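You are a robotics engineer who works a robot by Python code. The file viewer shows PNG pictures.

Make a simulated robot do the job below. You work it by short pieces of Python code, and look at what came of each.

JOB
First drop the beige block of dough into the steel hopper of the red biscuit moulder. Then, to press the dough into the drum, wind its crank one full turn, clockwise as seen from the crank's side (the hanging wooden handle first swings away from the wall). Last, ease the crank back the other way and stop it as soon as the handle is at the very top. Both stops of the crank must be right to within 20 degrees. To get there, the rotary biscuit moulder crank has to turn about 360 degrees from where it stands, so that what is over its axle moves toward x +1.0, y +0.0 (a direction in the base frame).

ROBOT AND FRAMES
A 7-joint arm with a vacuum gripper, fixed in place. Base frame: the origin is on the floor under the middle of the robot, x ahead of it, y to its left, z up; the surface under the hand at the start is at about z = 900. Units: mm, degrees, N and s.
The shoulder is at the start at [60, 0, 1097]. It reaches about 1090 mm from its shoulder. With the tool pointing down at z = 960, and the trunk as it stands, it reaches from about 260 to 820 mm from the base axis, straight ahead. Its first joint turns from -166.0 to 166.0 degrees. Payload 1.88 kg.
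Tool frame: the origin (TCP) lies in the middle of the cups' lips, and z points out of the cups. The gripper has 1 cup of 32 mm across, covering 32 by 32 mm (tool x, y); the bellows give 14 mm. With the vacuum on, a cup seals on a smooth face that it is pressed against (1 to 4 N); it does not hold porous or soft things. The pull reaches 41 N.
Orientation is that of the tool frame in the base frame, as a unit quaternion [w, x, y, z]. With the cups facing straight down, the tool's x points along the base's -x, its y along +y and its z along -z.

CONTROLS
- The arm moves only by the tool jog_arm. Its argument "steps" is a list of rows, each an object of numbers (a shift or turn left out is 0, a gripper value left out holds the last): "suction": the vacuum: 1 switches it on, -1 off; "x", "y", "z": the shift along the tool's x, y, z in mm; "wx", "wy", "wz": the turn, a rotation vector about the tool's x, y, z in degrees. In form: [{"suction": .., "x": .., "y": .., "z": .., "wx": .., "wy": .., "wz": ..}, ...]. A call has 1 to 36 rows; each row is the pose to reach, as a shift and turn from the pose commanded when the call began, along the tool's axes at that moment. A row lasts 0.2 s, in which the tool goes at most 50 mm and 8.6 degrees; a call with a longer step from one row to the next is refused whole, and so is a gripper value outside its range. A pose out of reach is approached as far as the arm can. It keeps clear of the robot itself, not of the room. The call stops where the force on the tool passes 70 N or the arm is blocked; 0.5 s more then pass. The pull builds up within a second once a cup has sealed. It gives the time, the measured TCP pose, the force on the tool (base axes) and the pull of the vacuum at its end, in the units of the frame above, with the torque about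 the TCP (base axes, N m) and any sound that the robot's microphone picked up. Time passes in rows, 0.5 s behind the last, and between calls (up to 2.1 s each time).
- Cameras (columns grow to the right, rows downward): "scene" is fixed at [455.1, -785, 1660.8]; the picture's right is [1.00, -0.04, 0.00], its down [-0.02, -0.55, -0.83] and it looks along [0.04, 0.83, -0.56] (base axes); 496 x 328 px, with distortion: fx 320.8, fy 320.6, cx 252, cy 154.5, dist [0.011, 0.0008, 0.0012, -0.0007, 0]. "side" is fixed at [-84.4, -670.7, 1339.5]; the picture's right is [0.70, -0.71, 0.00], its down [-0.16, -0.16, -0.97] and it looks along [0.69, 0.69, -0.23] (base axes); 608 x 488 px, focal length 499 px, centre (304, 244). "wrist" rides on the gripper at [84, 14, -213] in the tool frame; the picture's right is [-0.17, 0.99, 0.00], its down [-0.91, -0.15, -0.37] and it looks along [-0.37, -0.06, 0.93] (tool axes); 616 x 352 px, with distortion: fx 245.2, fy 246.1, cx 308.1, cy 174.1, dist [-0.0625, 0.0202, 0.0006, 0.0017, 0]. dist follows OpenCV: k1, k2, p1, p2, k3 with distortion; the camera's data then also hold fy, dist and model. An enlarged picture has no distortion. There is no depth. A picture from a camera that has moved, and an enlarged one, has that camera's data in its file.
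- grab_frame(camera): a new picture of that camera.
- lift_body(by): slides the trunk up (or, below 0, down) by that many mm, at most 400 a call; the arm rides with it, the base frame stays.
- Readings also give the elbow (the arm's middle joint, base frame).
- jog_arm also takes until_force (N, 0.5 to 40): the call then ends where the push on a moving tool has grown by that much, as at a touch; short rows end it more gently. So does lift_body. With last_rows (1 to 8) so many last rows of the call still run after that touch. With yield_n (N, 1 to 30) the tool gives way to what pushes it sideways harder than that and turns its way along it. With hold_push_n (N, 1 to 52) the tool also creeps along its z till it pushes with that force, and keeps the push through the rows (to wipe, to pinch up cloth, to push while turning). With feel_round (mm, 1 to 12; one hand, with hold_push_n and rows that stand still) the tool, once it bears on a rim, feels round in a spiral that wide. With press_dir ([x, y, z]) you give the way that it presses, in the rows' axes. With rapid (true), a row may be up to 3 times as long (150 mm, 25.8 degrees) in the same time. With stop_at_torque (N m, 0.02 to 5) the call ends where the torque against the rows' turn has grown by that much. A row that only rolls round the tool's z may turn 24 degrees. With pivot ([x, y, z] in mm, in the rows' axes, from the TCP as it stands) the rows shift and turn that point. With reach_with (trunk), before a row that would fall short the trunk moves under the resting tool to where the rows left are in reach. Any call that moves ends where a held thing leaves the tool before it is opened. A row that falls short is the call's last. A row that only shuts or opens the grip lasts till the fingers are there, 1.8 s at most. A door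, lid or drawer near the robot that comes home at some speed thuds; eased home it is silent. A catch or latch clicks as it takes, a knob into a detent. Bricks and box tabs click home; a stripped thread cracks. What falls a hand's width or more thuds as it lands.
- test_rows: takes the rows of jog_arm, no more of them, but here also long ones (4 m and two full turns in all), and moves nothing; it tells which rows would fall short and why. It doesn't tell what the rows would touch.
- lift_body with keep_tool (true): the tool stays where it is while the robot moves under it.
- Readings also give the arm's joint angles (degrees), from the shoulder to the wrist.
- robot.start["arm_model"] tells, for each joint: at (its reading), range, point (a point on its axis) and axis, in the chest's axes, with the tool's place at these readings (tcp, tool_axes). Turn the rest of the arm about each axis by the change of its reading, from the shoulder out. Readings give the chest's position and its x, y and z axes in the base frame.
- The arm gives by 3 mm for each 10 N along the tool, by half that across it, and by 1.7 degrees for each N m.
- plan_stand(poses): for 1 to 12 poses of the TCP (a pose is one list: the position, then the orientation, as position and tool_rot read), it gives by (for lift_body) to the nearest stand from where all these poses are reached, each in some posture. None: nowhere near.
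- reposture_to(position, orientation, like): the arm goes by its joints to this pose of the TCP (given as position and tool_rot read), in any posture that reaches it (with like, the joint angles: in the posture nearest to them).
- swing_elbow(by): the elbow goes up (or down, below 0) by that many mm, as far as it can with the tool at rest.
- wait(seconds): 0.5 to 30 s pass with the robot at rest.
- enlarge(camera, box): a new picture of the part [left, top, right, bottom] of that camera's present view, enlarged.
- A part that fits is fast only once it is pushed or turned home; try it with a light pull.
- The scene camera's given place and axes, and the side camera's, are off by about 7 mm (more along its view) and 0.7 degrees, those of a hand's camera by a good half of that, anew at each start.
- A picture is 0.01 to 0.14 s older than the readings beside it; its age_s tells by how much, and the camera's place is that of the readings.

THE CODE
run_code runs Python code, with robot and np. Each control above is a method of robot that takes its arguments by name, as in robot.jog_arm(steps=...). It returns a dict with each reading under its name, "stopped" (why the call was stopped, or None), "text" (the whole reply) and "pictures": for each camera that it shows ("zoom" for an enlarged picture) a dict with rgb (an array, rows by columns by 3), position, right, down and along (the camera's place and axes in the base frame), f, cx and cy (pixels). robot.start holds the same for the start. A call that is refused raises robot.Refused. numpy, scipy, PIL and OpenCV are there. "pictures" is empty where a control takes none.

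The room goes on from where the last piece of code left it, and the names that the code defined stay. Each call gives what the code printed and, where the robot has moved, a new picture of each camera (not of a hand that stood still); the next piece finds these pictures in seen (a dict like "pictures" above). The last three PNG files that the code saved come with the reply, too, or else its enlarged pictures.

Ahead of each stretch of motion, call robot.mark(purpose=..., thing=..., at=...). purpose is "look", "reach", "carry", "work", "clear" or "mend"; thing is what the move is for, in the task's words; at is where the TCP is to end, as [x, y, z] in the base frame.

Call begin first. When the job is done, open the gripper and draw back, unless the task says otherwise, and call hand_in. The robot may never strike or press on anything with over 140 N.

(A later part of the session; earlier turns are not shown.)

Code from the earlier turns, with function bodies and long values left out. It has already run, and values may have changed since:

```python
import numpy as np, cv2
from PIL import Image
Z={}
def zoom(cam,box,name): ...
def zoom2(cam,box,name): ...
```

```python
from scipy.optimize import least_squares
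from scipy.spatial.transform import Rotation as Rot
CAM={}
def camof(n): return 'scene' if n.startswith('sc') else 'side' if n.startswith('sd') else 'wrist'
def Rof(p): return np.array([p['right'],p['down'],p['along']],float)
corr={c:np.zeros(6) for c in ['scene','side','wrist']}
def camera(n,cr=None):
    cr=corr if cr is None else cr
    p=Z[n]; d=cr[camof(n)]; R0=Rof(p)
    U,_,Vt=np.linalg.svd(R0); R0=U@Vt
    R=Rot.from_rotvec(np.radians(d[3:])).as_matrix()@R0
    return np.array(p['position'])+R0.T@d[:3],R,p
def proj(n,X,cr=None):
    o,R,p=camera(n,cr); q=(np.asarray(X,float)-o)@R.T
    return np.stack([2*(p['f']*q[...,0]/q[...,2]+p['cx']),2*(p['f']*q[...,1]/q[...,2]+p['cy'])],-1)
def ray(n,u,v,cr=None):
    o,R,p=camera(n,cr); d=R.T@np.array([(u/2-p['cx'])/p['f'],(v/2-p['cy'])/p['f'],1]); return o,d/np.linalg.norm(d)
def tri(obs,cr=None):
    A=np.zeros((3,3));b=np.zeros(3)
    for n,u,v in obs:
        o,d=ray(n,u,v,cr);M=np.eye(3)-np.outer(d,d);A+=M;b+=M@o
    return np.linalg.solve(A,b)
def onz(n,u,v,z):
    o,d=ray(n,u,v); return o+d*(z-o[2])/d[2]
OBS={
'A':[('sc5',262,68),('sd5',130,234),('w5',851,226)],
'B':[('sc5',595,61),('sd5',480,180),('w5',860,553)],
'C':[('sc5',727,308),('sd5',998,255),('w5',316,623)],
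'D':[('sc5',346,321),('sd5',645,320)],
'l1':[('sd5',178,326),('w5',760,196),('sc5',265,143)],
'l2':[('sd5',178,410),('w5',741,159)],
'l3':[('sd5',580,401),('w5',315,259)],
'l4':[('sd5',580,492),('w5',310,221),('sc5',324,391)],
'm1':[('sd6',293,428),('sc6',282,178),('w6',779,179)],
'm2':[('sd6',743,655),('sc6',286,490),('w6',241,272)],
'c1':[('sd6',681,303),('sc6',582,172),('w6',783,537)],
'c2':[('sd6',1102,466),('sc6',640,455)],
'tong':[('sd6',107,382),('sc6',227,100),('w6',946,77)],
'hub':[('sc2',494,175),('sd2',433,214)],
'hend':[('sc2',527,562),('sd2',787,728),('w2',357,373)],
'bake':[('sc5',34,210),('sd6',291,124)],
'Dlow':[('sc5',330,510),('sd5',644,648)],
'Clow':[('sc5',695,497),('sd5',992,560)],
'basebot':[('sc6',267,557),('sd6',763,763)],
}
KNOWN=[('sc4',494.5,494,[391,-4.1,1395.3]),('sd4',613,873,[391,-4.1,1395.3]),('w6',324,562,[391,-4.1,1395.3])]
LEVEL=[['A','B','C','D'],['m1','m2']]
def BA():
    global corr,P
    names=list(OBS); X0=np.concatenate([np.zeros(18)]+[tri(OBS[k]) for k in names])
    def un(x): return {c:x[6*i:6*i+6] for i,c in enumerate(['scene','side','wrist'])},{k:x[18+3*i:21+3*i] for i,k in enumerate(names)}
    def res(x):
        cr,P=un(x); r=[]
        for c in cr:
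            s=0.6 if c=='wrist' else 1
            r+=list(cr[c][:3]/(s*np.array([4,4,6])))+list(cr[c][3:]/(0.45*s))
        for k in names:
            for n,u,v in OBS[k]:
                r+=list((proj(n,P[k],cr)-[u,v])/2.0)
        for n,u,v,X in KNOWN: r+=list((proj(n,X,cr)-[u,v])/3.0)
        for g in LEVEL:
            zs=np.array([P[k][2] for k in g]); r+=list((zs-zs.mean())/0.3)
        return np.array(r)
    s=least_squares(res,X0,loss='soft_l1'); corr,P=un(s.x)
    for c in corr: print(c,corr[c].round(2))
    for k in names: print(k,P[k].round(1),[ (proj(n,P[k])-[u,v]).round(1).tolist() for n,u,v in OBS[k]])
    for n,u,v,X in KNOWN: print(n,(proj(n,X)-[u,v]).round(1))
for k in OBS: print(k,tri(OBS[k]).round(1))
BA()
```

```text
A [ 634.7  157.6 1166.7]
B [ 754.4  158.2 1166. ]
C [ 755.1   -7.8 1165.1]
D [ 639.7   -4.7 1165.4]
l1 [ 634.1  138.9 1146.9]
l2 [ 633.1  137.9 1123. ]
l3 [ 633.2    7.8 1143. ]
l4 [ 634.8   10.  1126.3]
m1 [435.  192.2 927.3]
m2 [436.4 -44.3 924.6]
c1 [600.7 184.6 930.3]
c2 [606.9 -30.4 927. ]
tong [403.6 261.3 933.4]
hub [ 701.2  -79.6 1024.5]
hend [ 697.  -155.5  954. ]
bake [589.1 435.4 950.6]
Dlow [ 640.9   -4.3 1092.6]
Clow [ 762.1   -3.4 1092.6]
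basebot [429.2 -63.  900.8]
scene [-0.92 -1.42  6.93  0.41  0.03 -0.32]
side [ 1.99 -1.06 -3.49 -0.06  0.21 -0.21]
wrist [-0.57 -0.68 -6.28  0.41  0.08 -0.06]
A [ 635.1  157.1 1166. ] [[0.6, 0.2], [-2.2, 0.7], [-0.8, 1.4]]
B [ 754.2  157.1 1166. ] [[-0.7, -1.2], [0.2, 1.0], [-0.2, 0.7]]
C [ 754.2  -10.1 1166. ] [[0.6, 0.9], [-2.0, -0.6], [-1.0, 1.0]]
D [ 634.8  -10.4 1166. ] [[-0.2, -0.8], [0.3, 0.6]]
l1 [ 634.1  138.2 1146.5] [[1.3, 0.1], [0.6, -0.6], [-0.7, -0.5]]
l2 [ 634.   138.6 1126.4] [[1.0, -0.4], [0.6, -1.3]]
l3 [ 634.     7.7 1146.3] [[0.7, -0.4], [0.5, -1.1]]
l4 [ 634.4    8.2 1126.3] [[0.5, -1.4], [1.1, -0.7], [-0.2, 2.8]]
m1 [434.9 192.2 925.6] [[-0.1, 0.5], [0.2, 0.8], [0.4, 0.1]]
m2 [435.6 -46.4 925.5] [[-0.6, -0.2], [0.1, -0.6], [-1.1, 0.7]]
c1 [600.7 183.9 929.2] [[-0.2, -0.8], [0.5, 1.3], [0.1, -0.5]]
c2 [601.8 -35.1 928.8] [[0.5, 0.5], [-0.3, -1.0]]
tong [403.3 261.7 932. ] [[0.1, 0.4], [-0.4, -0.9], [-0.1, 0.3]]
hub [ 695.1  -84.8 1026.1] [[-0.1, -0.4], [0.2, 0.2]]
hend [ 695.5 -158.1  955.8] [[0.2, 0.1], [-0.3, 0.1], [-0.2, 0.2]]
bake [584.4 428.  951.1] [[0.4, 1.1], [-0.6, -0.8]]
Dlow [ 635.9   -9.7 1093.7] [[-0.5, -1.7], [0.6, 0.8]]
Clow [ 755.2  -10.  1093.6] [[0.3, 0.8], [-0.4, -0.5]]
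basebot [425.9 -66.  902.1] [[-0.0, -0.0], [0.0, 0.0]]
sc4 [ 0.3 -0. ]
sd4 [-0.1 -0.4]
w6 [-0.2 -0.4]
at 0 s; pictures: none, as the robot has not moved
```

```python
def hull(n):
    im=Z[n]['rgb'].astype(float)
    m=((im[...,0]-im[...,2]>22)&(im[...,1]-im[...,2]>14)&(im[...,0]>95)).astype(np.uint8)
    k,l,st,_=cv2.connectedComponentsWithStats(m); i=1+np.argmax(st[1:,4])
    ys,xs=np.nonzero(l==i); return np.c_[xs+.5,ys+.5]*2
H={n:hull(n) for n in ['sc3','sd3','w3']}
ang=np.radians(np.arange(0,360,10)); Dv=np.c_[np.cos(ang),np.sin(ang)]
sph=np.random.RandomState(0).randn(600,3); sph/=np.linalg.norm(sph,axis=1)[:,None]
def boxpts(x):
    cx,cy,zt,yaw,L,W,Hh,r=x
    c=np.array([[a*(L/2-r),b*(W/2-r),-Hh/2+d*(Hh/2-r)] for a in(-1,1) for b in(-1,1) for d in(-1,1)])
    p=(c[:,None]+r*sph[None]).reshape(-1,3)
    return Rot.from_euler('z',yaw,degrees=True).apply(p)+[cx,cy,zt]
def res(x):
    p=boxpts(x); r=[]
    for n in H: r+=list((proj(n,p)@Dv.T).max(0)-(H[n]@Dv.T).max(0))
    return np.array(r)
s=least_squares(res,[425,-250,930,-15,95,60,30,6],loss='soft_l1',f_scale=2)
print(s.x.round(1),np.abs(s.fun).mean())
DO=s.x
# handle size
for n,u,v in [('sc2',484,566),('sc2',571,555)]: 
    o,d=ray(n,u,v); print(o+d*(-158-o[1])/d[1])
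for n,u,v in [('sd2',800,657),('sd2',770,799)]: 
    o,d=ray(n,u,v); print(o+d*(-158-o[1])/d[1])
# side plate & handle root
for n,u,v in [('sd2',440,545),('sd2',405,680),('sd2',335,130),('sd2',310,255)]: 
    o,d=ray(n,u,v); print(o+d*(695.3-o[0])/d[0])
im=np.array(robot.start['pictures']['side']['rgb']); Image.fromarray(im).resize((1216,976),Image.BICUBIC).save('a.png')
im=np.array(robot.start['pictures']['scene']['rgb']); Image.fromarray(im).resize((1488,984),Image.BICUBIC).save('b.png')
im=np.array(robot.start['pictures']['wrist']['rgb']); Image.fromarray(im).resize((1232,704),Image.BICUBIC).save('c.png')
```

```text
[ 431.5 -252.6  930.9  -17.1   98.    56.5   26.6    5.8] 2.6316361497301006
[ 684.13522546 -158.          954.75319911]
[ 706.89532811 -158.          957.71032839]
[ 698.61737198 -158.          967.04834654]
[ 691.74116717 -158.          944.634304  ]
[695.3        -88.02679582 968.29387401]
[695.3        -81.44066085 942.10397792]
[ 695.3         -63.64060987 1036.12216928]
[ 695.3         -58.90441715 1012.87506259]
at 0 s; pictures: a.png, b.png, c.png
```

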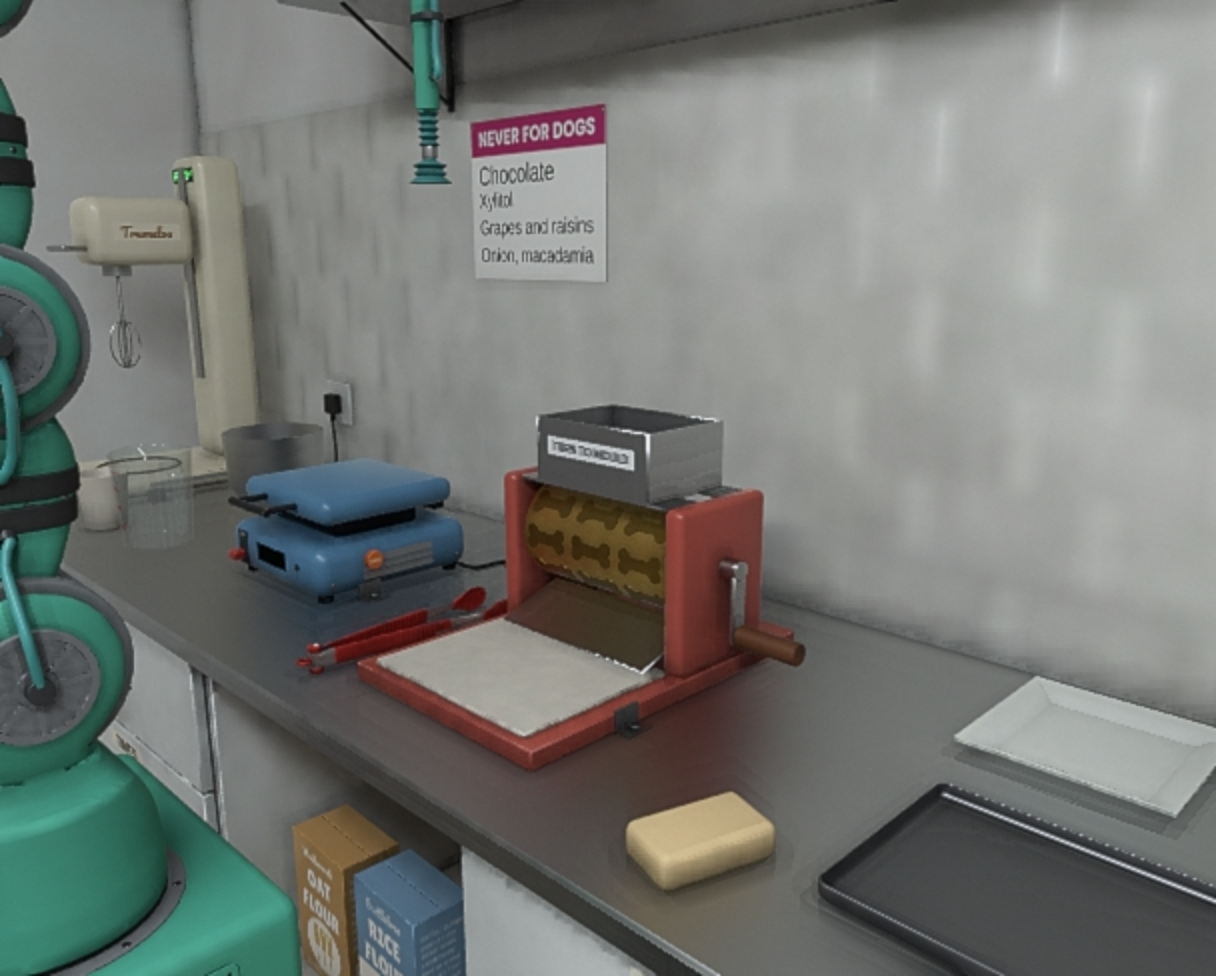

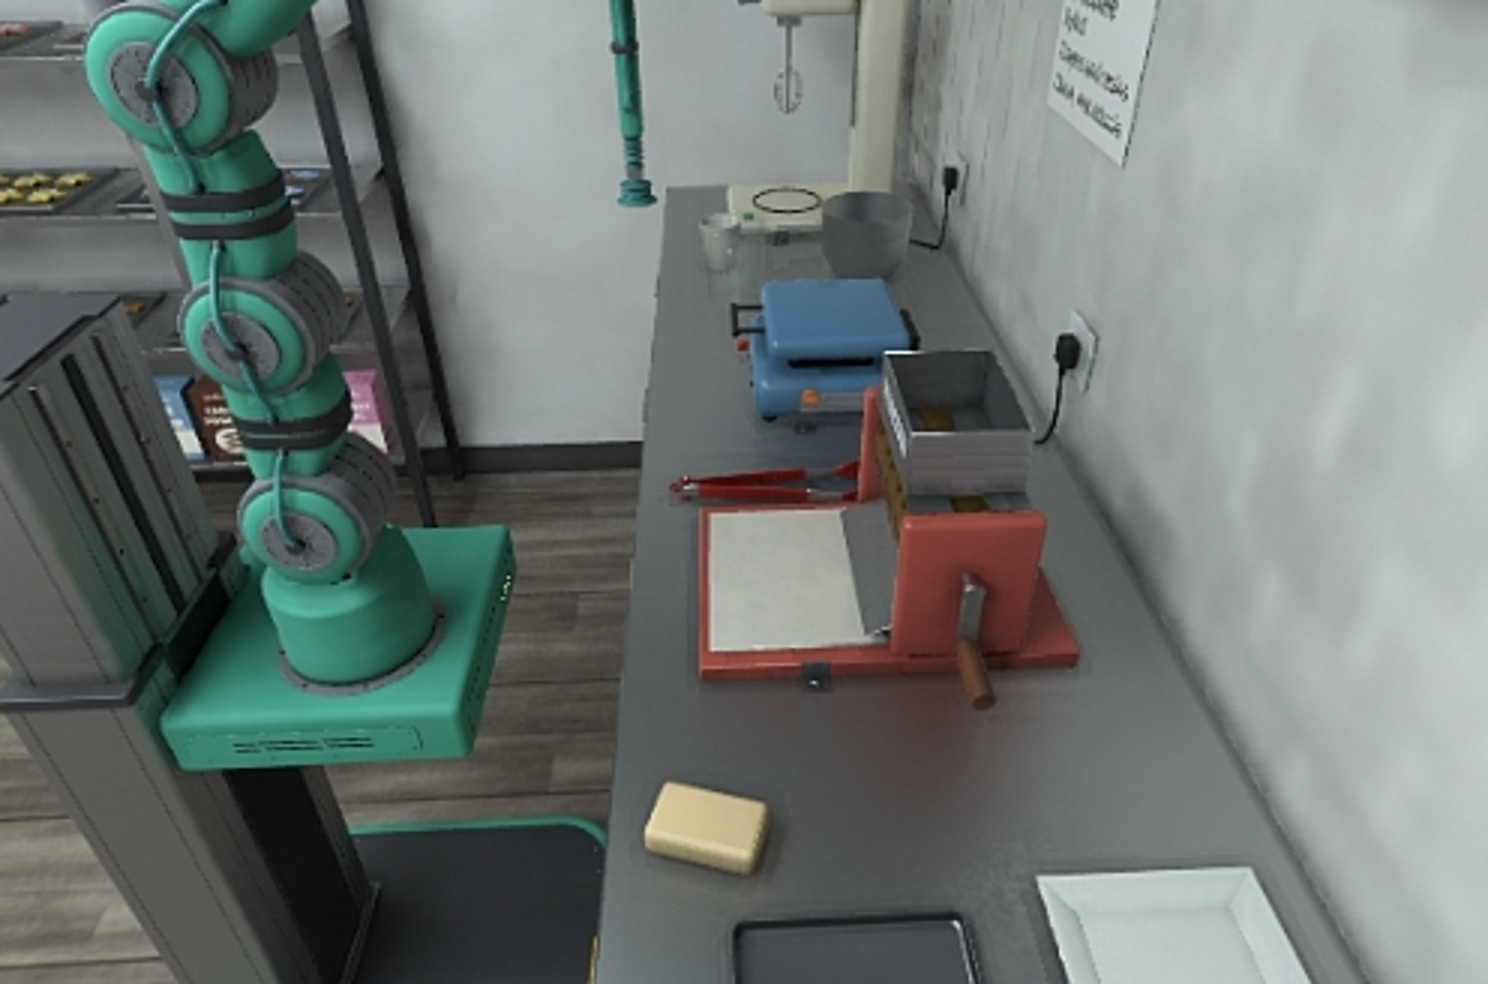

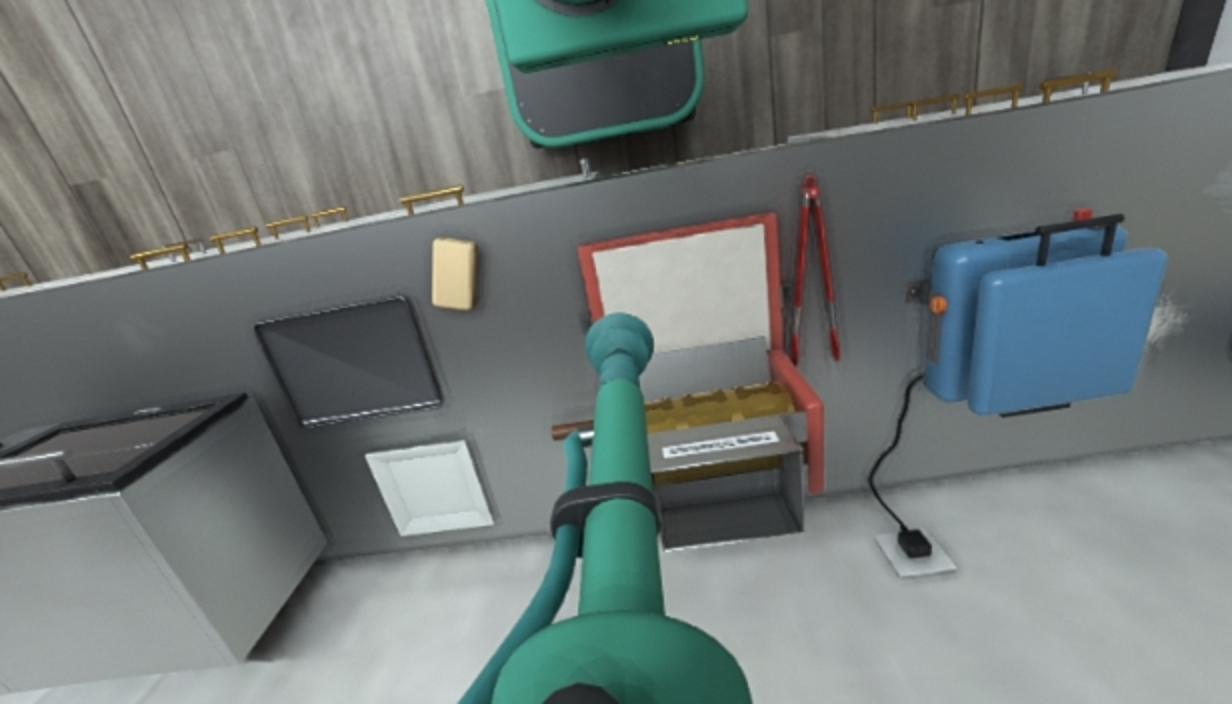

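```python
for c,n in [('scene','sc0'),('side','sd0'),('wrist','w0')]: Z[n]=robot.start['pictures'][c]
def onplane(n,u,v,ax,val):
    o,d=ray(n,u,v); return o+d*(val-o[ax])/d[ax]
print('wall',onplane('sd0',770,598,2,901),onplane('sd0',1000,662,2,901),onplane('sd2',1216,552,2,901))
wx=onplane('sd2',1216,552,2,901)[0]
print('shelf at wall',onplane('sd0',600,50,0,wx),onplane('sd0',880,3,0,wx),onplane('sd4',1216,192,0,wx),onplane('sd4',0,420,0,wx))
print('bracket',onplane('sd4',735,440,0,wx-5))
print('tray',onplane('w7',690,72,2,915),onplane('w7',778,330,2,915),onplane('w7',298,140,2,915))
print('plate',onplane('w7',838,423,2,918),onplane('w7',908,629,2,918))
print('microwave',onplane('w7',290,322,2,905),onplane('w7',495,670,2,905))
zoom2('side',[100,0,300,80],'sd7')
zoom2('scene',[396,0,496,60],'sc7')
zoom2('wrist',[0,150,200,352],'w8')
```

```text
wall [940.13229906  52.45545878 901.        ] [ 945.08734713 -253.34442102  901.        ] [940.25708272 -94.47644501 901.        ]
shelf at wall [ 940.25708272  363.40217064 1611.02870181] [ 940.25708272  -63.11399668 1600.79296028] [ 940.25708272  510.2753449  1601.38724388] [ 940.25708272 1076.01064249 1604.70508414]
bracket [ 935.25708272  698.95801917 1562.6655718 ]
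tray [ 453.77313487 -336.59857137  915.        ] [ 633.33199327 -337.84449096  915.        ] [ 454.91127025 -590.73932047  915.        ]
plate [ 708.06112716 -317.82307869  918.        ] [ 889.37298471 -317.6820554   918.        ]
microwave [ 577.39847539 -663.45785729  905.        ] [ 886.0431965  -646.36821094  905.        ]
sd7 (488, 608, 3) 1516.3 620.2 741.8
sc7 (324, 496, 3) 1605.7 -719.1 784.3
w8 (353, 616, 3) 408.3 545.2 42.5
at 0 s; pictures: sd7.png, sc7.png, w8.png
```

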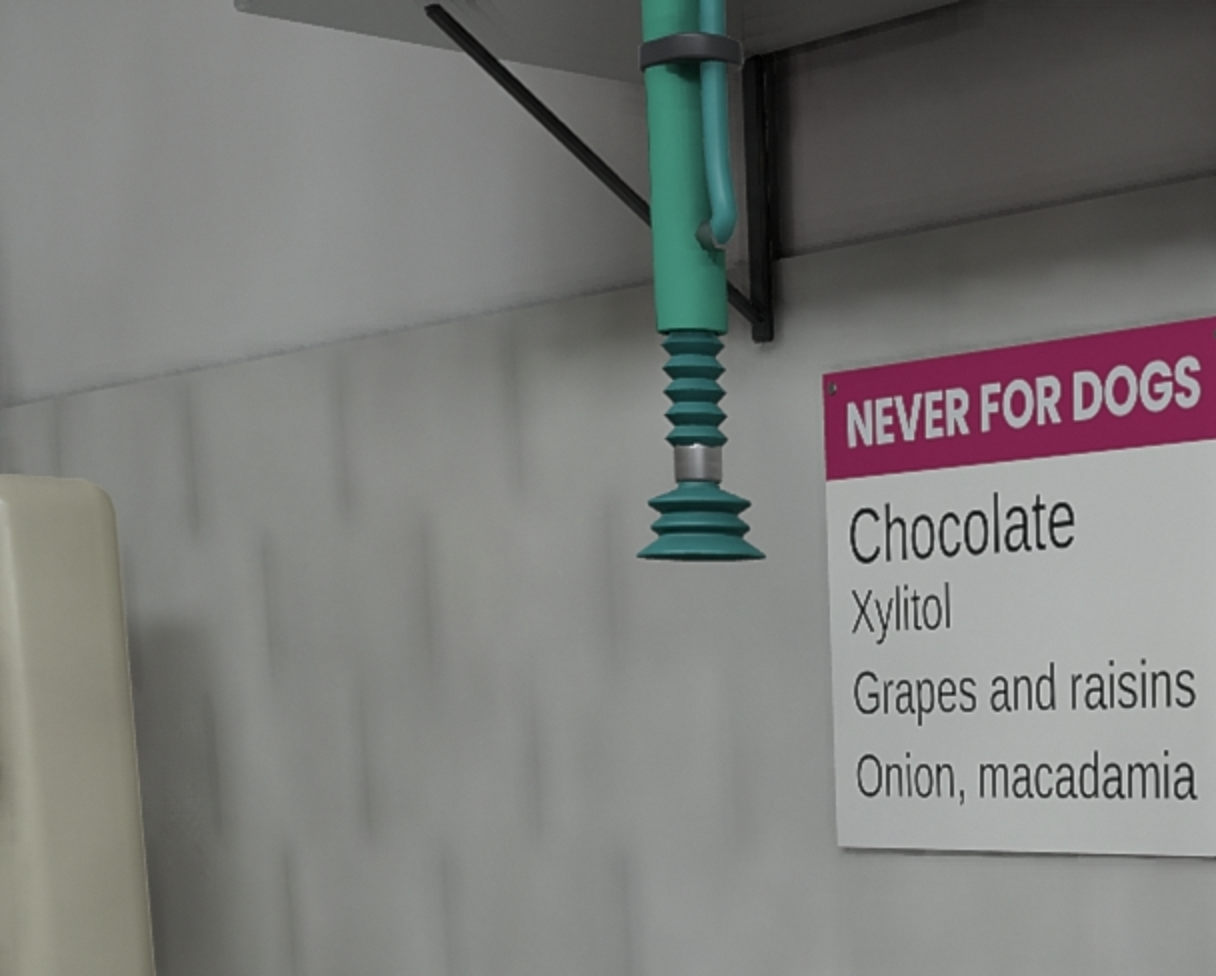

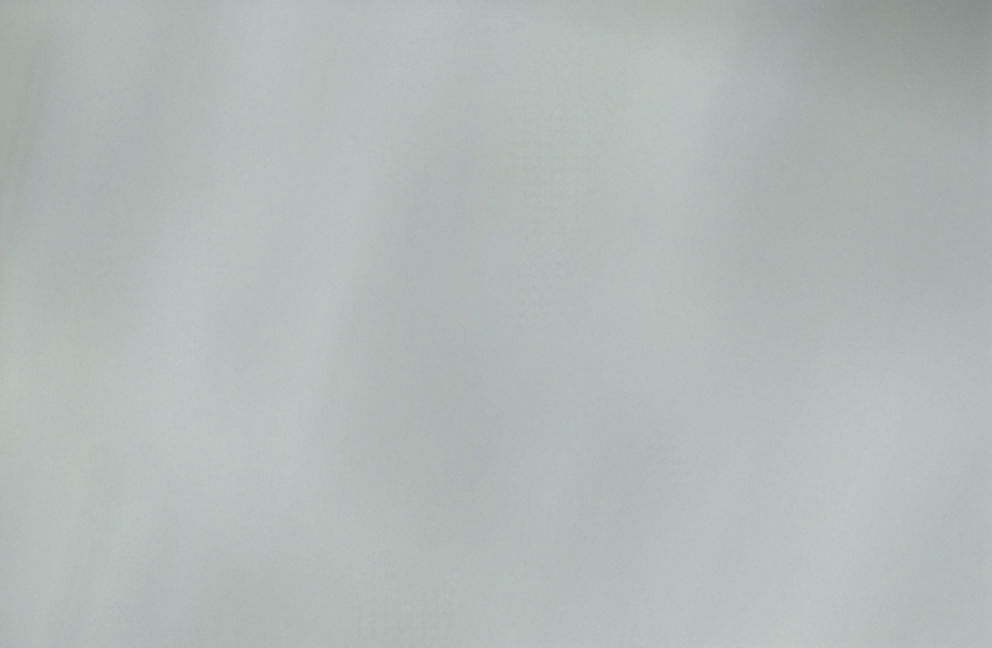

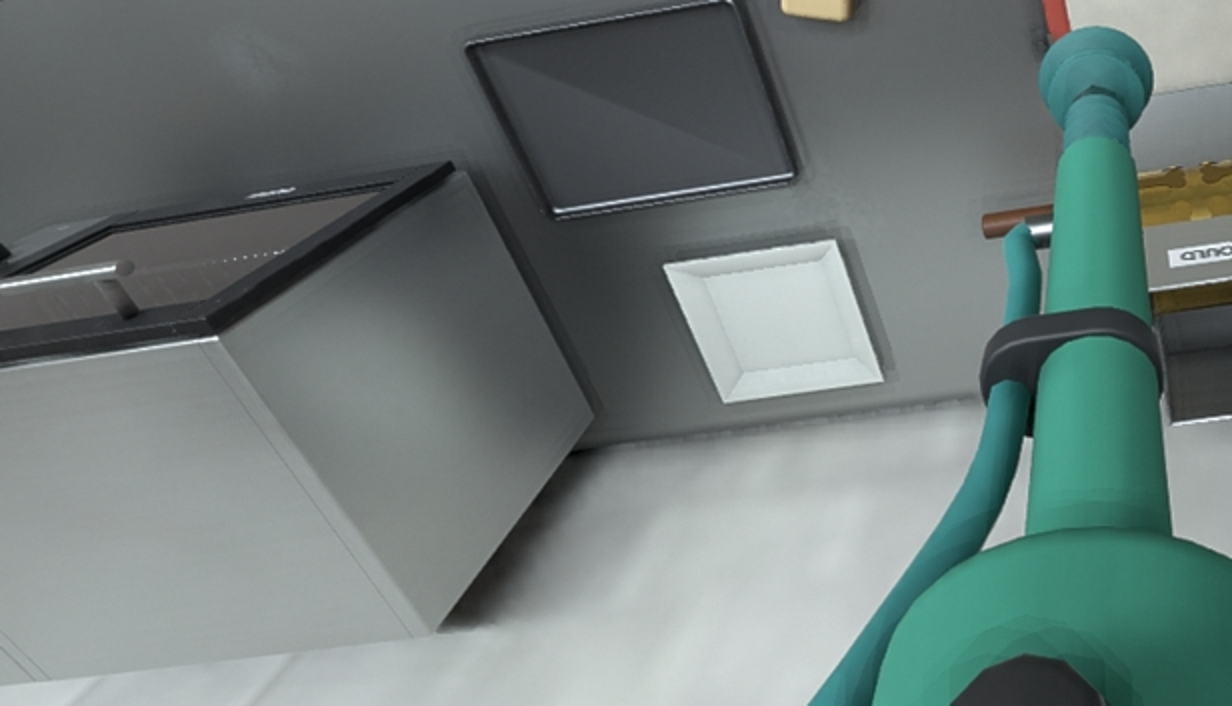

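```python
print('shelf',onplane('sd7',790,47,0,940),onplane('sd7',950,3,0,940))
zs=onplane('sd7',790,47,0,940)[2]; print('shelf front',onplane('sd7',237,10,2,zs))
AM=robot.start['arm_model']; q0=np.array(AM['at']); RG=np.array(AM['range']); PT=np.array(AM['point']); AX=np.array(AM['axis']); AX/=np.linalg.norm(AX,axis=1)[:,None]
CH=np.array(robot.start['chest position'])
def q2R(q): return Rot.from_quat([q[1],q[2],q[3],q[0]]).as_matrix()
def R2q(R):
    x=Rot.from_matrix(R).as_quat(); return [float(x[3]),float(x[0]),float(x[1]),float(x[2])]
def fk(q,ch=None):
    ch=CH if ch is None else ch
    R=np.eye(3);t=np.zeros(3);pts=[];axs=[]
    for i in range(7):
        pts.append(R@PT[i]+t+ch); axs.append(R@AX[i])
        Ri=Rot.from_rotvec(AX[i]*np.radians(q[i]-q0[i])).as_matrix()
        t=t+R@(PT[i]-Ri@PT[i]); R=R@Ri
    return R@np.array(AM['tcp'])+t+ch,R@np.array(AM['tool_axes']).T,np.array(pts),np.array(axs)
def ik(p,R,qs,ch=None):
    def r(q):
        a,b,_,_=fk(q,ch); return np.r_[a-p,5*np.degrees(Rot.from_matrix(b@R.T).as_rotvec()),0.02*(q-qs)]
    s=least_squares(r,np.clip(qs,RG[:,0]+.01,RG[:,1]-.01),bounds=(RG[:,0],RG[:,1])); return s.x,np.linalg.norm(s.fun[:6])
def Rdown(yaw): return Rot.from_euler('z',yaw,degrees=True).as_matrix()@np.diag([-1.,1,-1])
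def Rdir(z,xh):
    z=np.array(z,float);z/=np.linalg.norm(z);x=np.array(xh,float);x-=z*(x@z);x/=np.linalg.norm(x);return np.c_[x,np.cross(z,x),z]
from scipy.spatial.transform import Slerp
def follow(keys,q,n=8,show=True):
    for (pa,Ra),(pb,Rb) in zip(keys[:-1],keys[1:]):
        S=Slerp([0,1],Rot.from_matrix([Ra,Rb])); em=0
        for t in np.linspace(0,1,n+1)[1:]:
            q,e=ik(np.array(pa)*(1-t)+np.array(pb)*t,S(t).as_matrix(),q); em=max(em,e)
        if show: print(np.round(pb),q.round(0),round(em,1),'wrist',fk(q)[2][5].round(0),'elbow',fk(q)[2][3].round(0))
    return q
HUB=np.array([695.3,0,1026.0]); RC=70.2
def circ(a,y,r=RC): a=np.radians(a); return np.array([HUB[0]-r*np.sin(a),y,HUB[2]-r*np.cos(a)])
W=np.array([630,-430,1085.])
keys=[([391,-4,1395],Rdown(0)),([431.5,-252.6,931],Rdown(0)),([480,-200,1150],Rdown(-20)),([640,0,1220],Rdown(-65)),([695,73,1200],Rdown(-73)),([695,73,1140],Rdown(-73)),([695,73,1200],Rdown(-73)),
([695,-170,1170],Rdir([.2,.6,-.75],[0,1,1]))]
for a in range(-23,340,45):
    p=circ(a,-135); keys.append((p,Rdir(p-W,[0,0,1])))
q=follow(keys,q0)
```

```text
shelf [ 940.          672.55900827 1702.38749344] [ 940.          545.09648185 1702.26500985]
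shelf front [ 700.55797283  795.5056309  1702.38749344]
[ 432. -253.  931.] [ 34.   6.  17. 108. -15.  57. -49.] 0.0 wrist [ 432. -253. 1237.] elbow [ 172.  -77. 1460.]
[ 480 -200 1150] [ 25.   5.   3.  93. -29.  95. -34.] 0.0 wrist [ 480. -200. 1456.] elbow [ 134.  -36. 1486.]
[ 640    0 1220] [ -0.  28.  -4.  60. -41. 120.  24.] 0.0 wrist [ 640.   -0. 1526.] elbow [ 2.65e+02 -1.00e+00  1.44e+03]
[ 695   73 1200] [ -7.  41.  -7.  44. -45. 127.  34.] 0.0 wrist [ 695.   73. 1506.] elbow [ 331.   31. 1389.]
[ 695   73 1140] [ -7.  35.  -1.  55. -36. 111.  44.] 0.0 wrist [ 695.   73. 1446.] elbow [ 316.   29. 1401.]
[ 695   73 1200] [ -7.  41.  -7.  44. -45. 127.  34.] 0.0 wrist [ 695.   73. 1506.] elbow [ 331.   31. 1389.]
[ 695 -170 1170] [ 32.  42.  -1.  50.  -2. 121.  25.] 0.0 wrist [ 633. -357. 1404.] elbow [ 307. -155. 1369.]
[ 723. -135.  961.] [ 35.  56.  11.  56.  26. 112.  17.] 0.0 wrist [ 638. -406. 1075.] elbow [ 356. -209. 1248.]
[ 669. -135.  961.] [ 36.  56.  10.  56.  12. 124.   6.] 0.0 wrist [ 632. -415. 1079.] elbow [ 353. -213. 1250.]
[ 631. -135.  999.] [ 37.  58.   7.  56.  -1. 143.  -9.] 0.0 wrist [ 630. -429. 1085.] elbow [ 351. -220. 1248.]
[ 630. -135. 1052.] [ 38.  61.   4.  55. -10. 163. -23.] 0.0 wrist [ 630. -439. 1086.] elbow [ 352. -226. 1244.]
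[ 668. -135. 1091.] [ 38.  60.   5.  55.   6. 158. -12.] 0.0 wrist [ 629. -438. 1085.] elbow [ 351. -225. 1244.]
[ 722. -135. 1091.] [ 37.  59.   6.  57.  29. 137.   6.] 0.0 wrist [ 631. -427. 1085.] elbow [ 352. -219. 1250.]
[ 760. -135. 1053.] [ 36.  58.   6.  58.  38. 120.  16.] 0.0 wrist [ 637. -414. 1083.] elbow [ 356. -213. 1252.]
[ 760. -135. 1000.] [ 35.  58.   6.  58.  36. 111.  20.] 0.0 wrist [ 641. -406. 1078.] elbow [ 359. -209. 1251.]
[ 723. -135.  961.] [ 35.  58.   6.  59.  26. 112.  16.] 0.0 wrist [ 638. -406. 1075.] elbow [ 358. -210. 1251.]
at 0 s; pictures: none, as the robot has not moved
```

```python
from scipy.interpolate import CubicSpline, PchipInterpolator
last=robot.start
def cur(): return np.array(last['position'],float),q2R(last['tool_rot'])
def mkrows(poses,base=None):
    p0,R0=cur() if base is None else base; rows=[]
    for p,R in poses:
        d=R0.T@(np.array(p)-p0); w=np.degrees(Rot.from_matrix(R0.T@R).as_rotvec())
        rows.append(dict(x=float(d[0]),y=float(d[1]),z=float(d[2]),wx=float(w[0]),wy=float(w[1]),wz=float(w[2])))
    return rows
def ease(n,ramp=0.3):
    t=(np.arange(1000)+.5)/1000; v=np.minimum(1,np.minimum(t,1-t)/ramp); v=np.sin(v*np.pi/2); s=np.r_[0,np.cumsum(v)]/v.sum()
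    return np.interp(np.arange(1,n+1)/n,np.linspace(0,1,1001),s)
def path(keys,n,ramp=0.3):
    Pk=np.array([k[0] for k in keys],float); R0=keys[0][1]
    Wk=np.array([Rot.from_matrix(k[1]@R0.T).as_rotvec() for k in keys])
    d=np.maximum(np.linalg.norm(np.diff(Pk,axis=0),axis=1),np.degrees(np.linalg.norm(np.diff(Wk,axis=0),axis=1))*50/8.6)
    s=np.r_[0,np.cumsum(d)]/d.sum()
    fp=PchipInterpolator(s,Pk);fw=PchipInterpolator(s,Wk)
    tt=np.linspace(0,1,400); dd=np.maximum(np.linalg.norm(np.diff(fp(tt),axis=0),axis=1),np.degrees(np.linalg.norm(np.diff(fw(tt),axis=0),axis=1))*50/8.6)
    ss=np.r_[0,np.cumsum(dd)]/dd.sum()
    return [(fp(t),Rot.from_rotvec(fw(t)).as_matrix()@R0) for t in np.interp(ease(n,ramp),ss,tt)]
def steps(poses,base=None):
    ps=[cur() if base is None else base]+poses
    return max(np.linalg.norm(a[0]-b[0]) for a,b in zip(ps,ps[1:])),max(np.degrees(Rot.from_matrix(a[1].T@b[1]).magnitude()) for a,b in zip(ps,ps[1:]))
def jog(rows,**k):
    global last
    last=robot.jog_arm(steps=rows,**k); print(last['text']); return last
poses=path([cur(),([424,-205,1120],Rdown(-12)),([431.5,-252.6,985],Rdown(-17)),([431.5,-252.6,950],Rdown(-17))],16)
print(steps(poses)); rows=mkrows(poses)
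t=robot.test_rows(steps=rows); print(t['text'])
robot.mark(purpose='reach',thing='beige block of dough',at=[431.5,-252.6,931])
jog(rows)
zoom2('side',[290,340,410,460],'sd8')
zoom2('scene',[200,225,275,302],'sc8')
zoom2('wrist',[230,100,390,250],'w9')
```

```text
(np.float64(41.89977966679419), np.float64(1.7961662950735737))
every row is in reach
t: 4.0
position: [431.1, -252.4, 948.1]
tool_rot: [-0.002, 0.148, 0.989, 0.001]
wrist_force: [0.4, 0.2, 0.1]
wrist_torque: [-0.01, 0.02, -0.01]
pull: 0.0
joint angles: [34.3, 5.2, 16.6, 107.1, -16.1, 60.0, -33.5]
elbow: [166.8, -69.6, 1463.1]
joints allow a turn about the tool's z of: [200.0, -140.0]
trunk travel left (down, up): [-540.0, 50.0]
chest position: [-0.3, -1.0, 1096.6]
chest axes: [[1.0, 0.0, -0.0002], [0.0, 1.0, 0.0001], [0.0002, -0.0001, 1.0]]
sd8 (488, 608, 3) 2028.4 116.9 -390.4
sc8 (324, 496, 3) 1357.4 309.1 -298.0
w9 (353, 616, 3) 571.6 303.8 174.3
at 4 s; pictures: scene, wrist, side, sd8.png, sc8.png, w9.png
```

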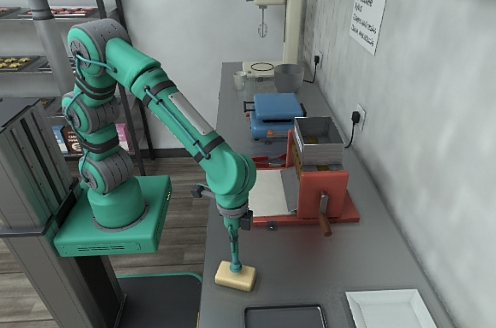

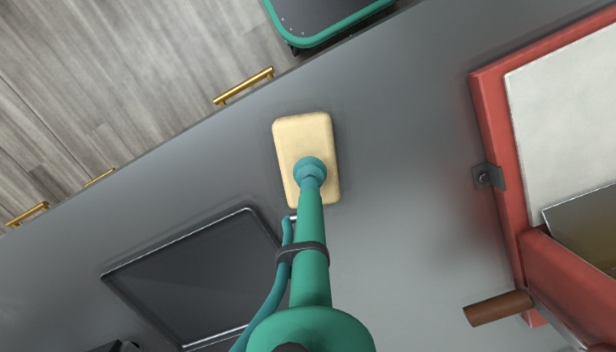

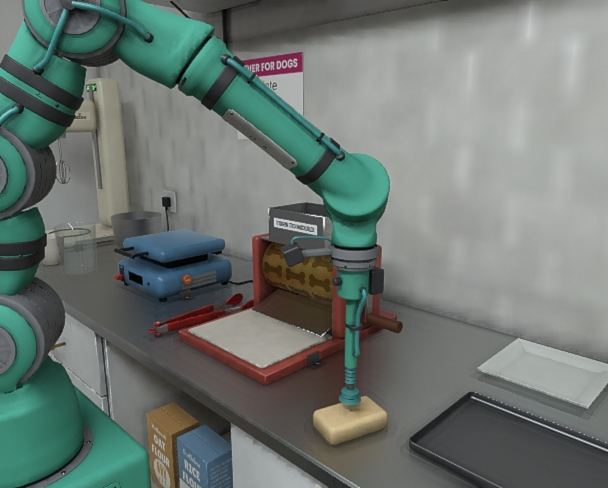

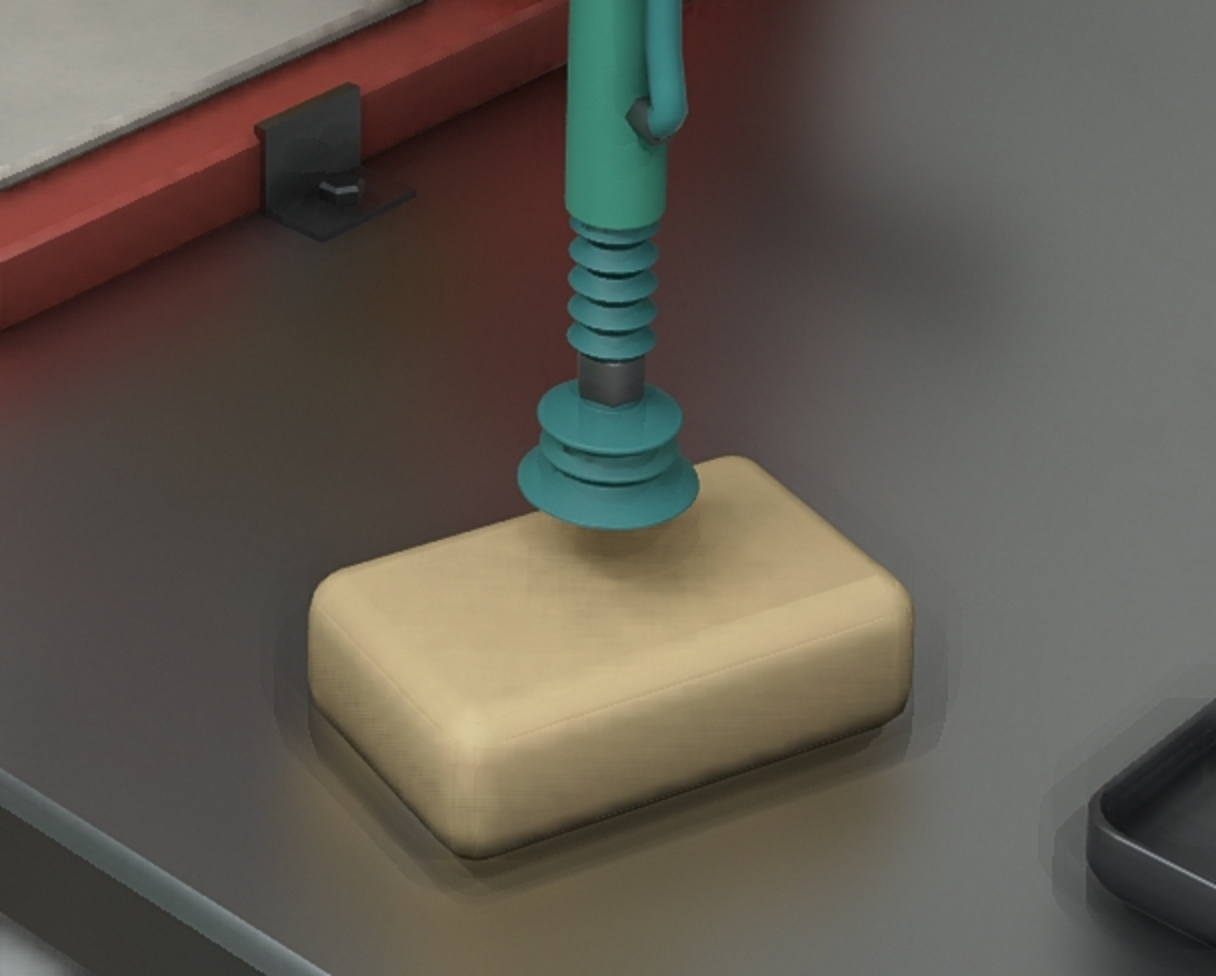

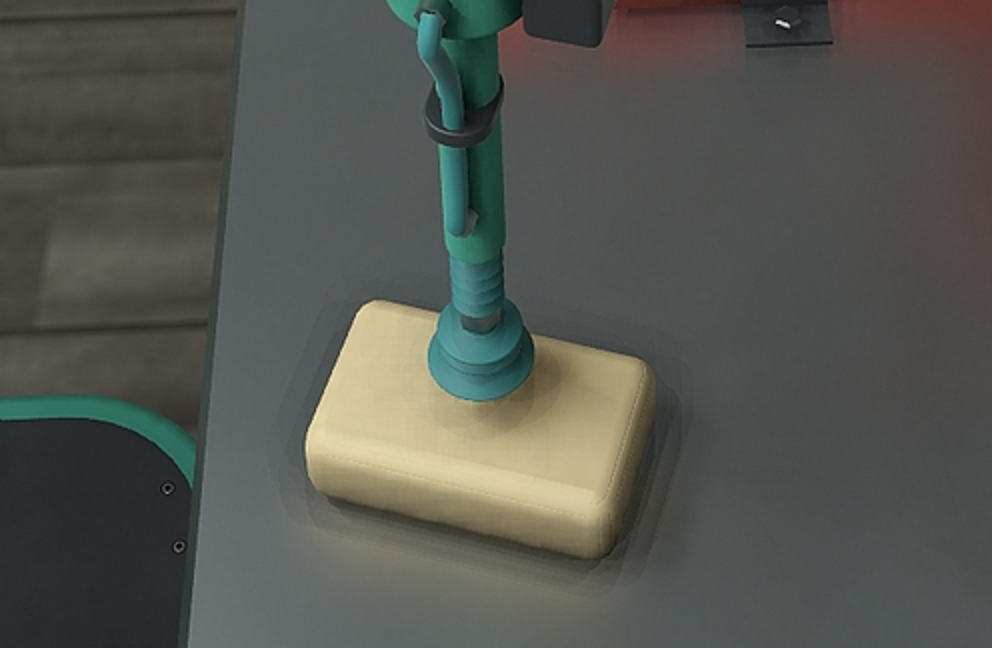

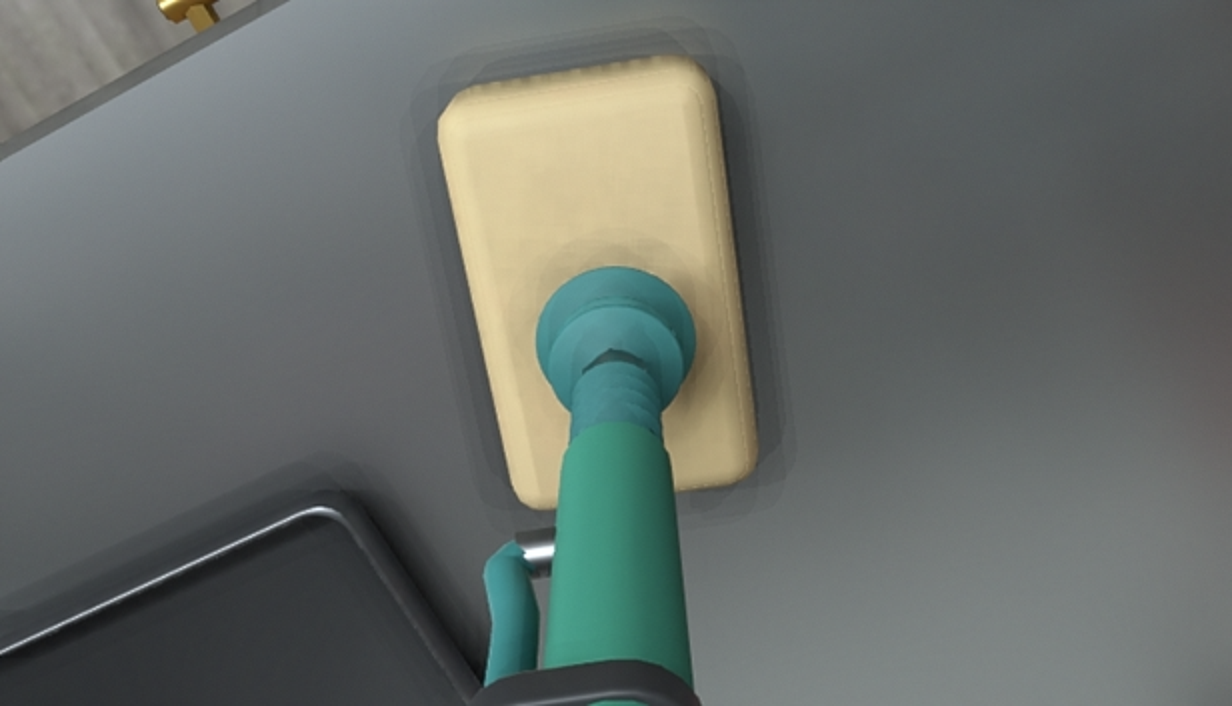

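```python
print(proj('sd8',last['position']),proj('sc8',last['position']),proj('w9',last['position']))
KNOWN+= [('sd8',608.5,485,list(last['position'])),('sc8',481,358,list(last['position']))]
robot.mark(purpose='reach',thing='beige block of dough',at=[431.3,-252.5,927])
jog([dict(z=float(z),suction=1) for z in (5,10,15,19,23,27,30)],until_force=3.0)
```

```text
[608.87529397 490.69093157] [476.50191119 361.09592437] [615.0186513  338.85914359]
t: 5.5
position: [430.6, -253.0, 934.5]
tool_rot: [-0.002, 0.148, 0.989, 0.001]
wrist_force: [-0.5, 0.8, -0.3]
wrist_torque: [0.02, 0.01, 0.02]
pull: 40.8
joint angles: [34.3, 5.8, 17.6, 107.3, -15.4, 57.8, -32.8]
elbow: [170.6, -74.8, 1461.6]
joints allow a turn about the tool's z of: [200.0, -140.0]
trunk travel left (down, up): [-540.0, 50.0]
chest position: [-1.2, -0.7, 1096.9]
chest axes: [[1.0, 0.0, 0.0006], [0.0, 1.0, -0.0004], [-0.0006, 0.0004, 1.0]]
stopped in row 5: the force on the tool changed by as much as was asked; the commanded pose now lies on the row's line, as far along as the tool got
at 6 s; pictures: scene, wrist, side
```

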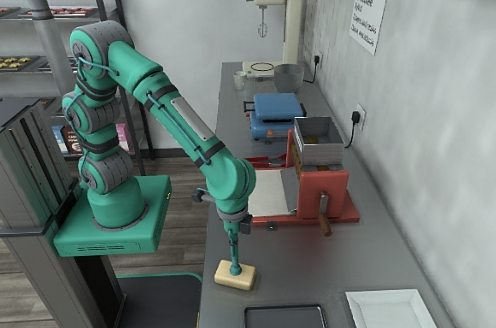

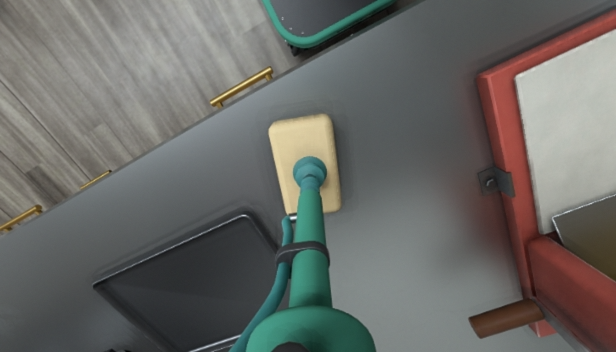

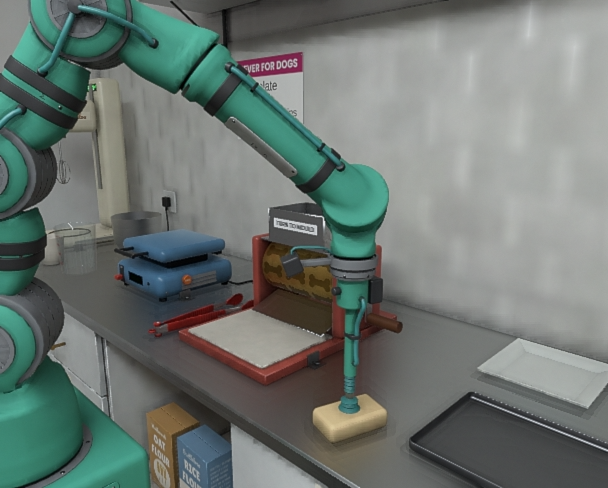

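```python
zoom2('wrist',[440,240,616,352],'w10')
p,R=cur()
keys=[cur(),(p+[0,0,45],Rdown(-17)),([470,-205,1120],Rdown(-35)),([570,-70,1222],Rdown(-65)),([660,35,1232],Rdown(-86)),([694.7,73.3,1205],Rdown(-90)),([694.7,73.3,1165],Rdown(-90))]
poses=path(keys,22,0.25); print(steps(poses)); 
for a,b in poses: print(a.round(0),end=' ')
rows=mkrows(poses); t=robot.test_rows(steps=rows); print(t['text'])
```

```text
w10 (353, 616, 3) 731.6 -361.2 -199.6
(np.float64(35.65388956753562), np.float64(5.9765056018657665))
[ 431. -253.  940.] [ 431. -253.  954.] [ 431. -253.  978.] [ 433. -251. 1007.] [ 439. -243. 1040.] [ 449. -231. 1072.] [ 461. -216. 1102.] [ 475. -198. 1130.] [ 490. -178. 1154.] [ 507. -155. 1176.] [ 525. -130. 1195.] [ 544. -104. 1210.] [ 564.  -77. 1220.] [ 586.  -50. 1225.] [ 609.  -23. 1229.] [ 633.    4. 1231.] [ 656.   31. 1232.] [ 678.   55. 1225.] [ 694.   73. 1208.] [ 695.   73. 1185.] [ 695.   73. 1170.] [ 695.   73. 1165.] every row is in reach
at 6 s; pictures: scene, wrist, side, w10.png
```

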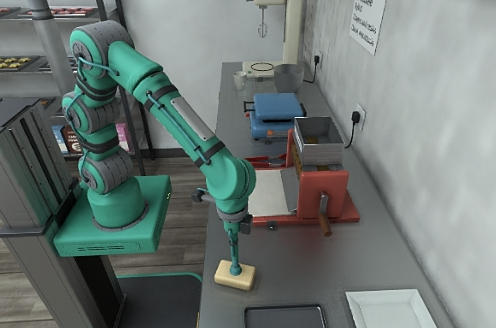

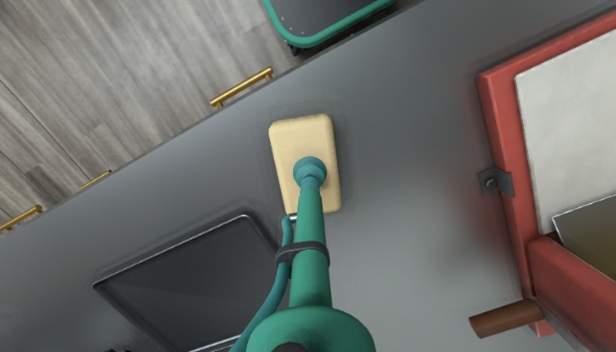

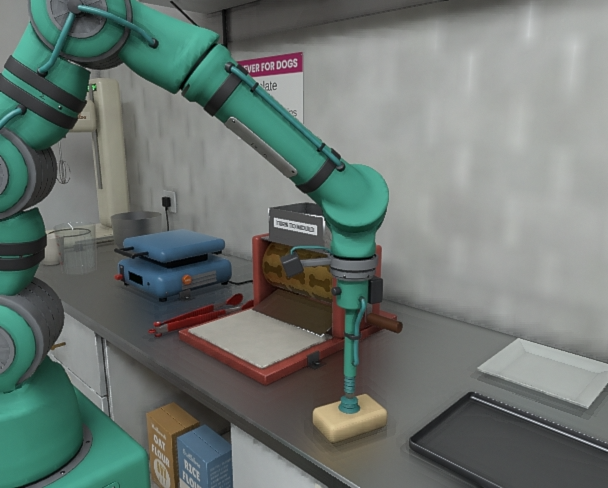

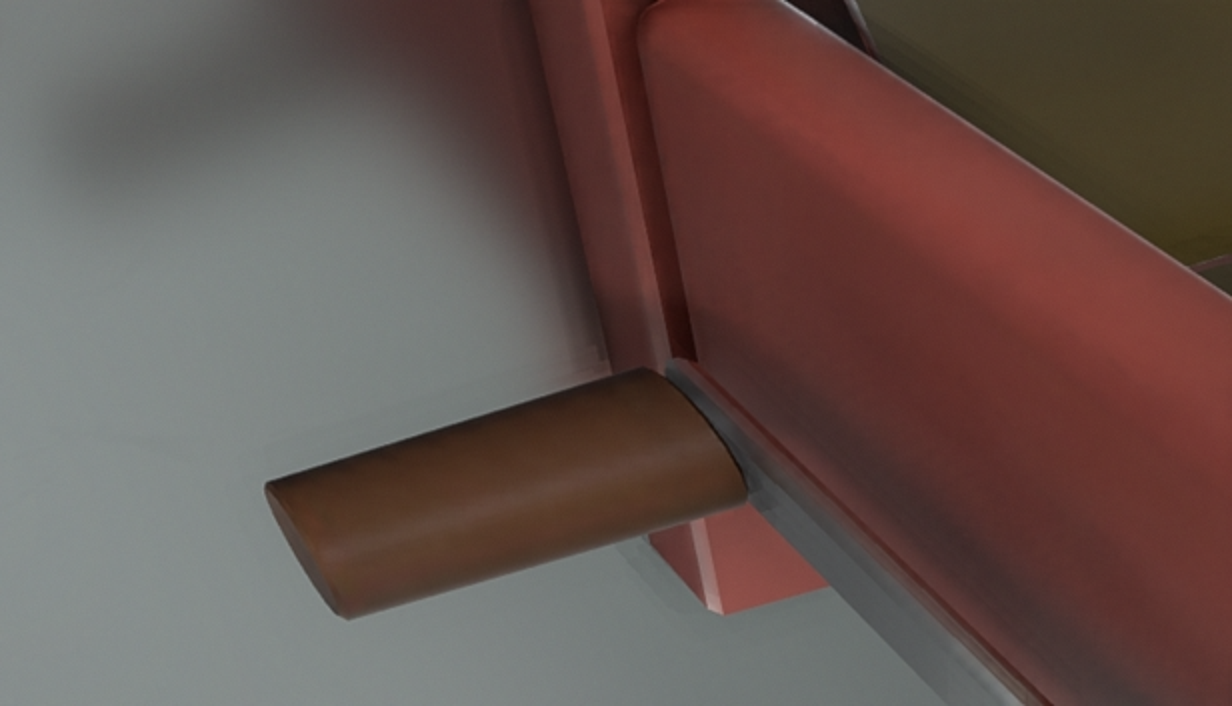

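```python
print(proj('w10',P['hend']))
keys=[cur(),(p+[0,0,45],Rdown(-17)),([470,-205,1120],Rdown(-35)),([570,-70,1222],Rdown(-65)),([660,35,1232],Rdown(-86)),([694.7,73.3,1205],Rdown(-90)),([694.7,73.3,1146],Rdown(-90))]
poses=path(keys,23,0.25); print(steps(poses)); rows=mkrows(poses)
robot.mark(purpose='carry',thing='beige block of dough',at=[694.7,73.3,1146])
jog(rows)
zoom2('scene',[280,100,360,180],'sc9')
zoom2('wrist',[190,80,430,270],'w11')
```

```text
[310.83449335 542.07667309]
(np.float64(35.109096145889175), np.float64(5.920011669239063))
t: 11.2
position: [695.1, 74.4, 1146.9]
tool_rot: [0.002, 0.707, 0.708, 0.002]
wrist_force: [-0.6, -0.2, -2.1]
wrist_torque: [-0.04, -0.01, 0.01]
pull: 40.5
joint angles: [-6.6, 34.2, 0.8, 53.1, -36.5, 111.8, 60.0]
elbow: [315.7, 29.6, 1401.3]
joints allow a turn about the tool's z of: [110.0, -230.0]
trunk travel left (down, up): [-540.0, 50.0]
chest position: [-1.1, -0.7, 1096.9]
chest axes: [[1.0, 0.0, 0.0006], [0.0, 1.0, -0.0003], [-0.0006, 0.0003, 1.0]]
sc9 (324, 496, 3) 1299.5 -27.5 220.8
w11 (353, 616, 3) 446.4 305.0 174.9
at 11 s; pictures: scene, wrist, side, sc9.png, w11.png
```

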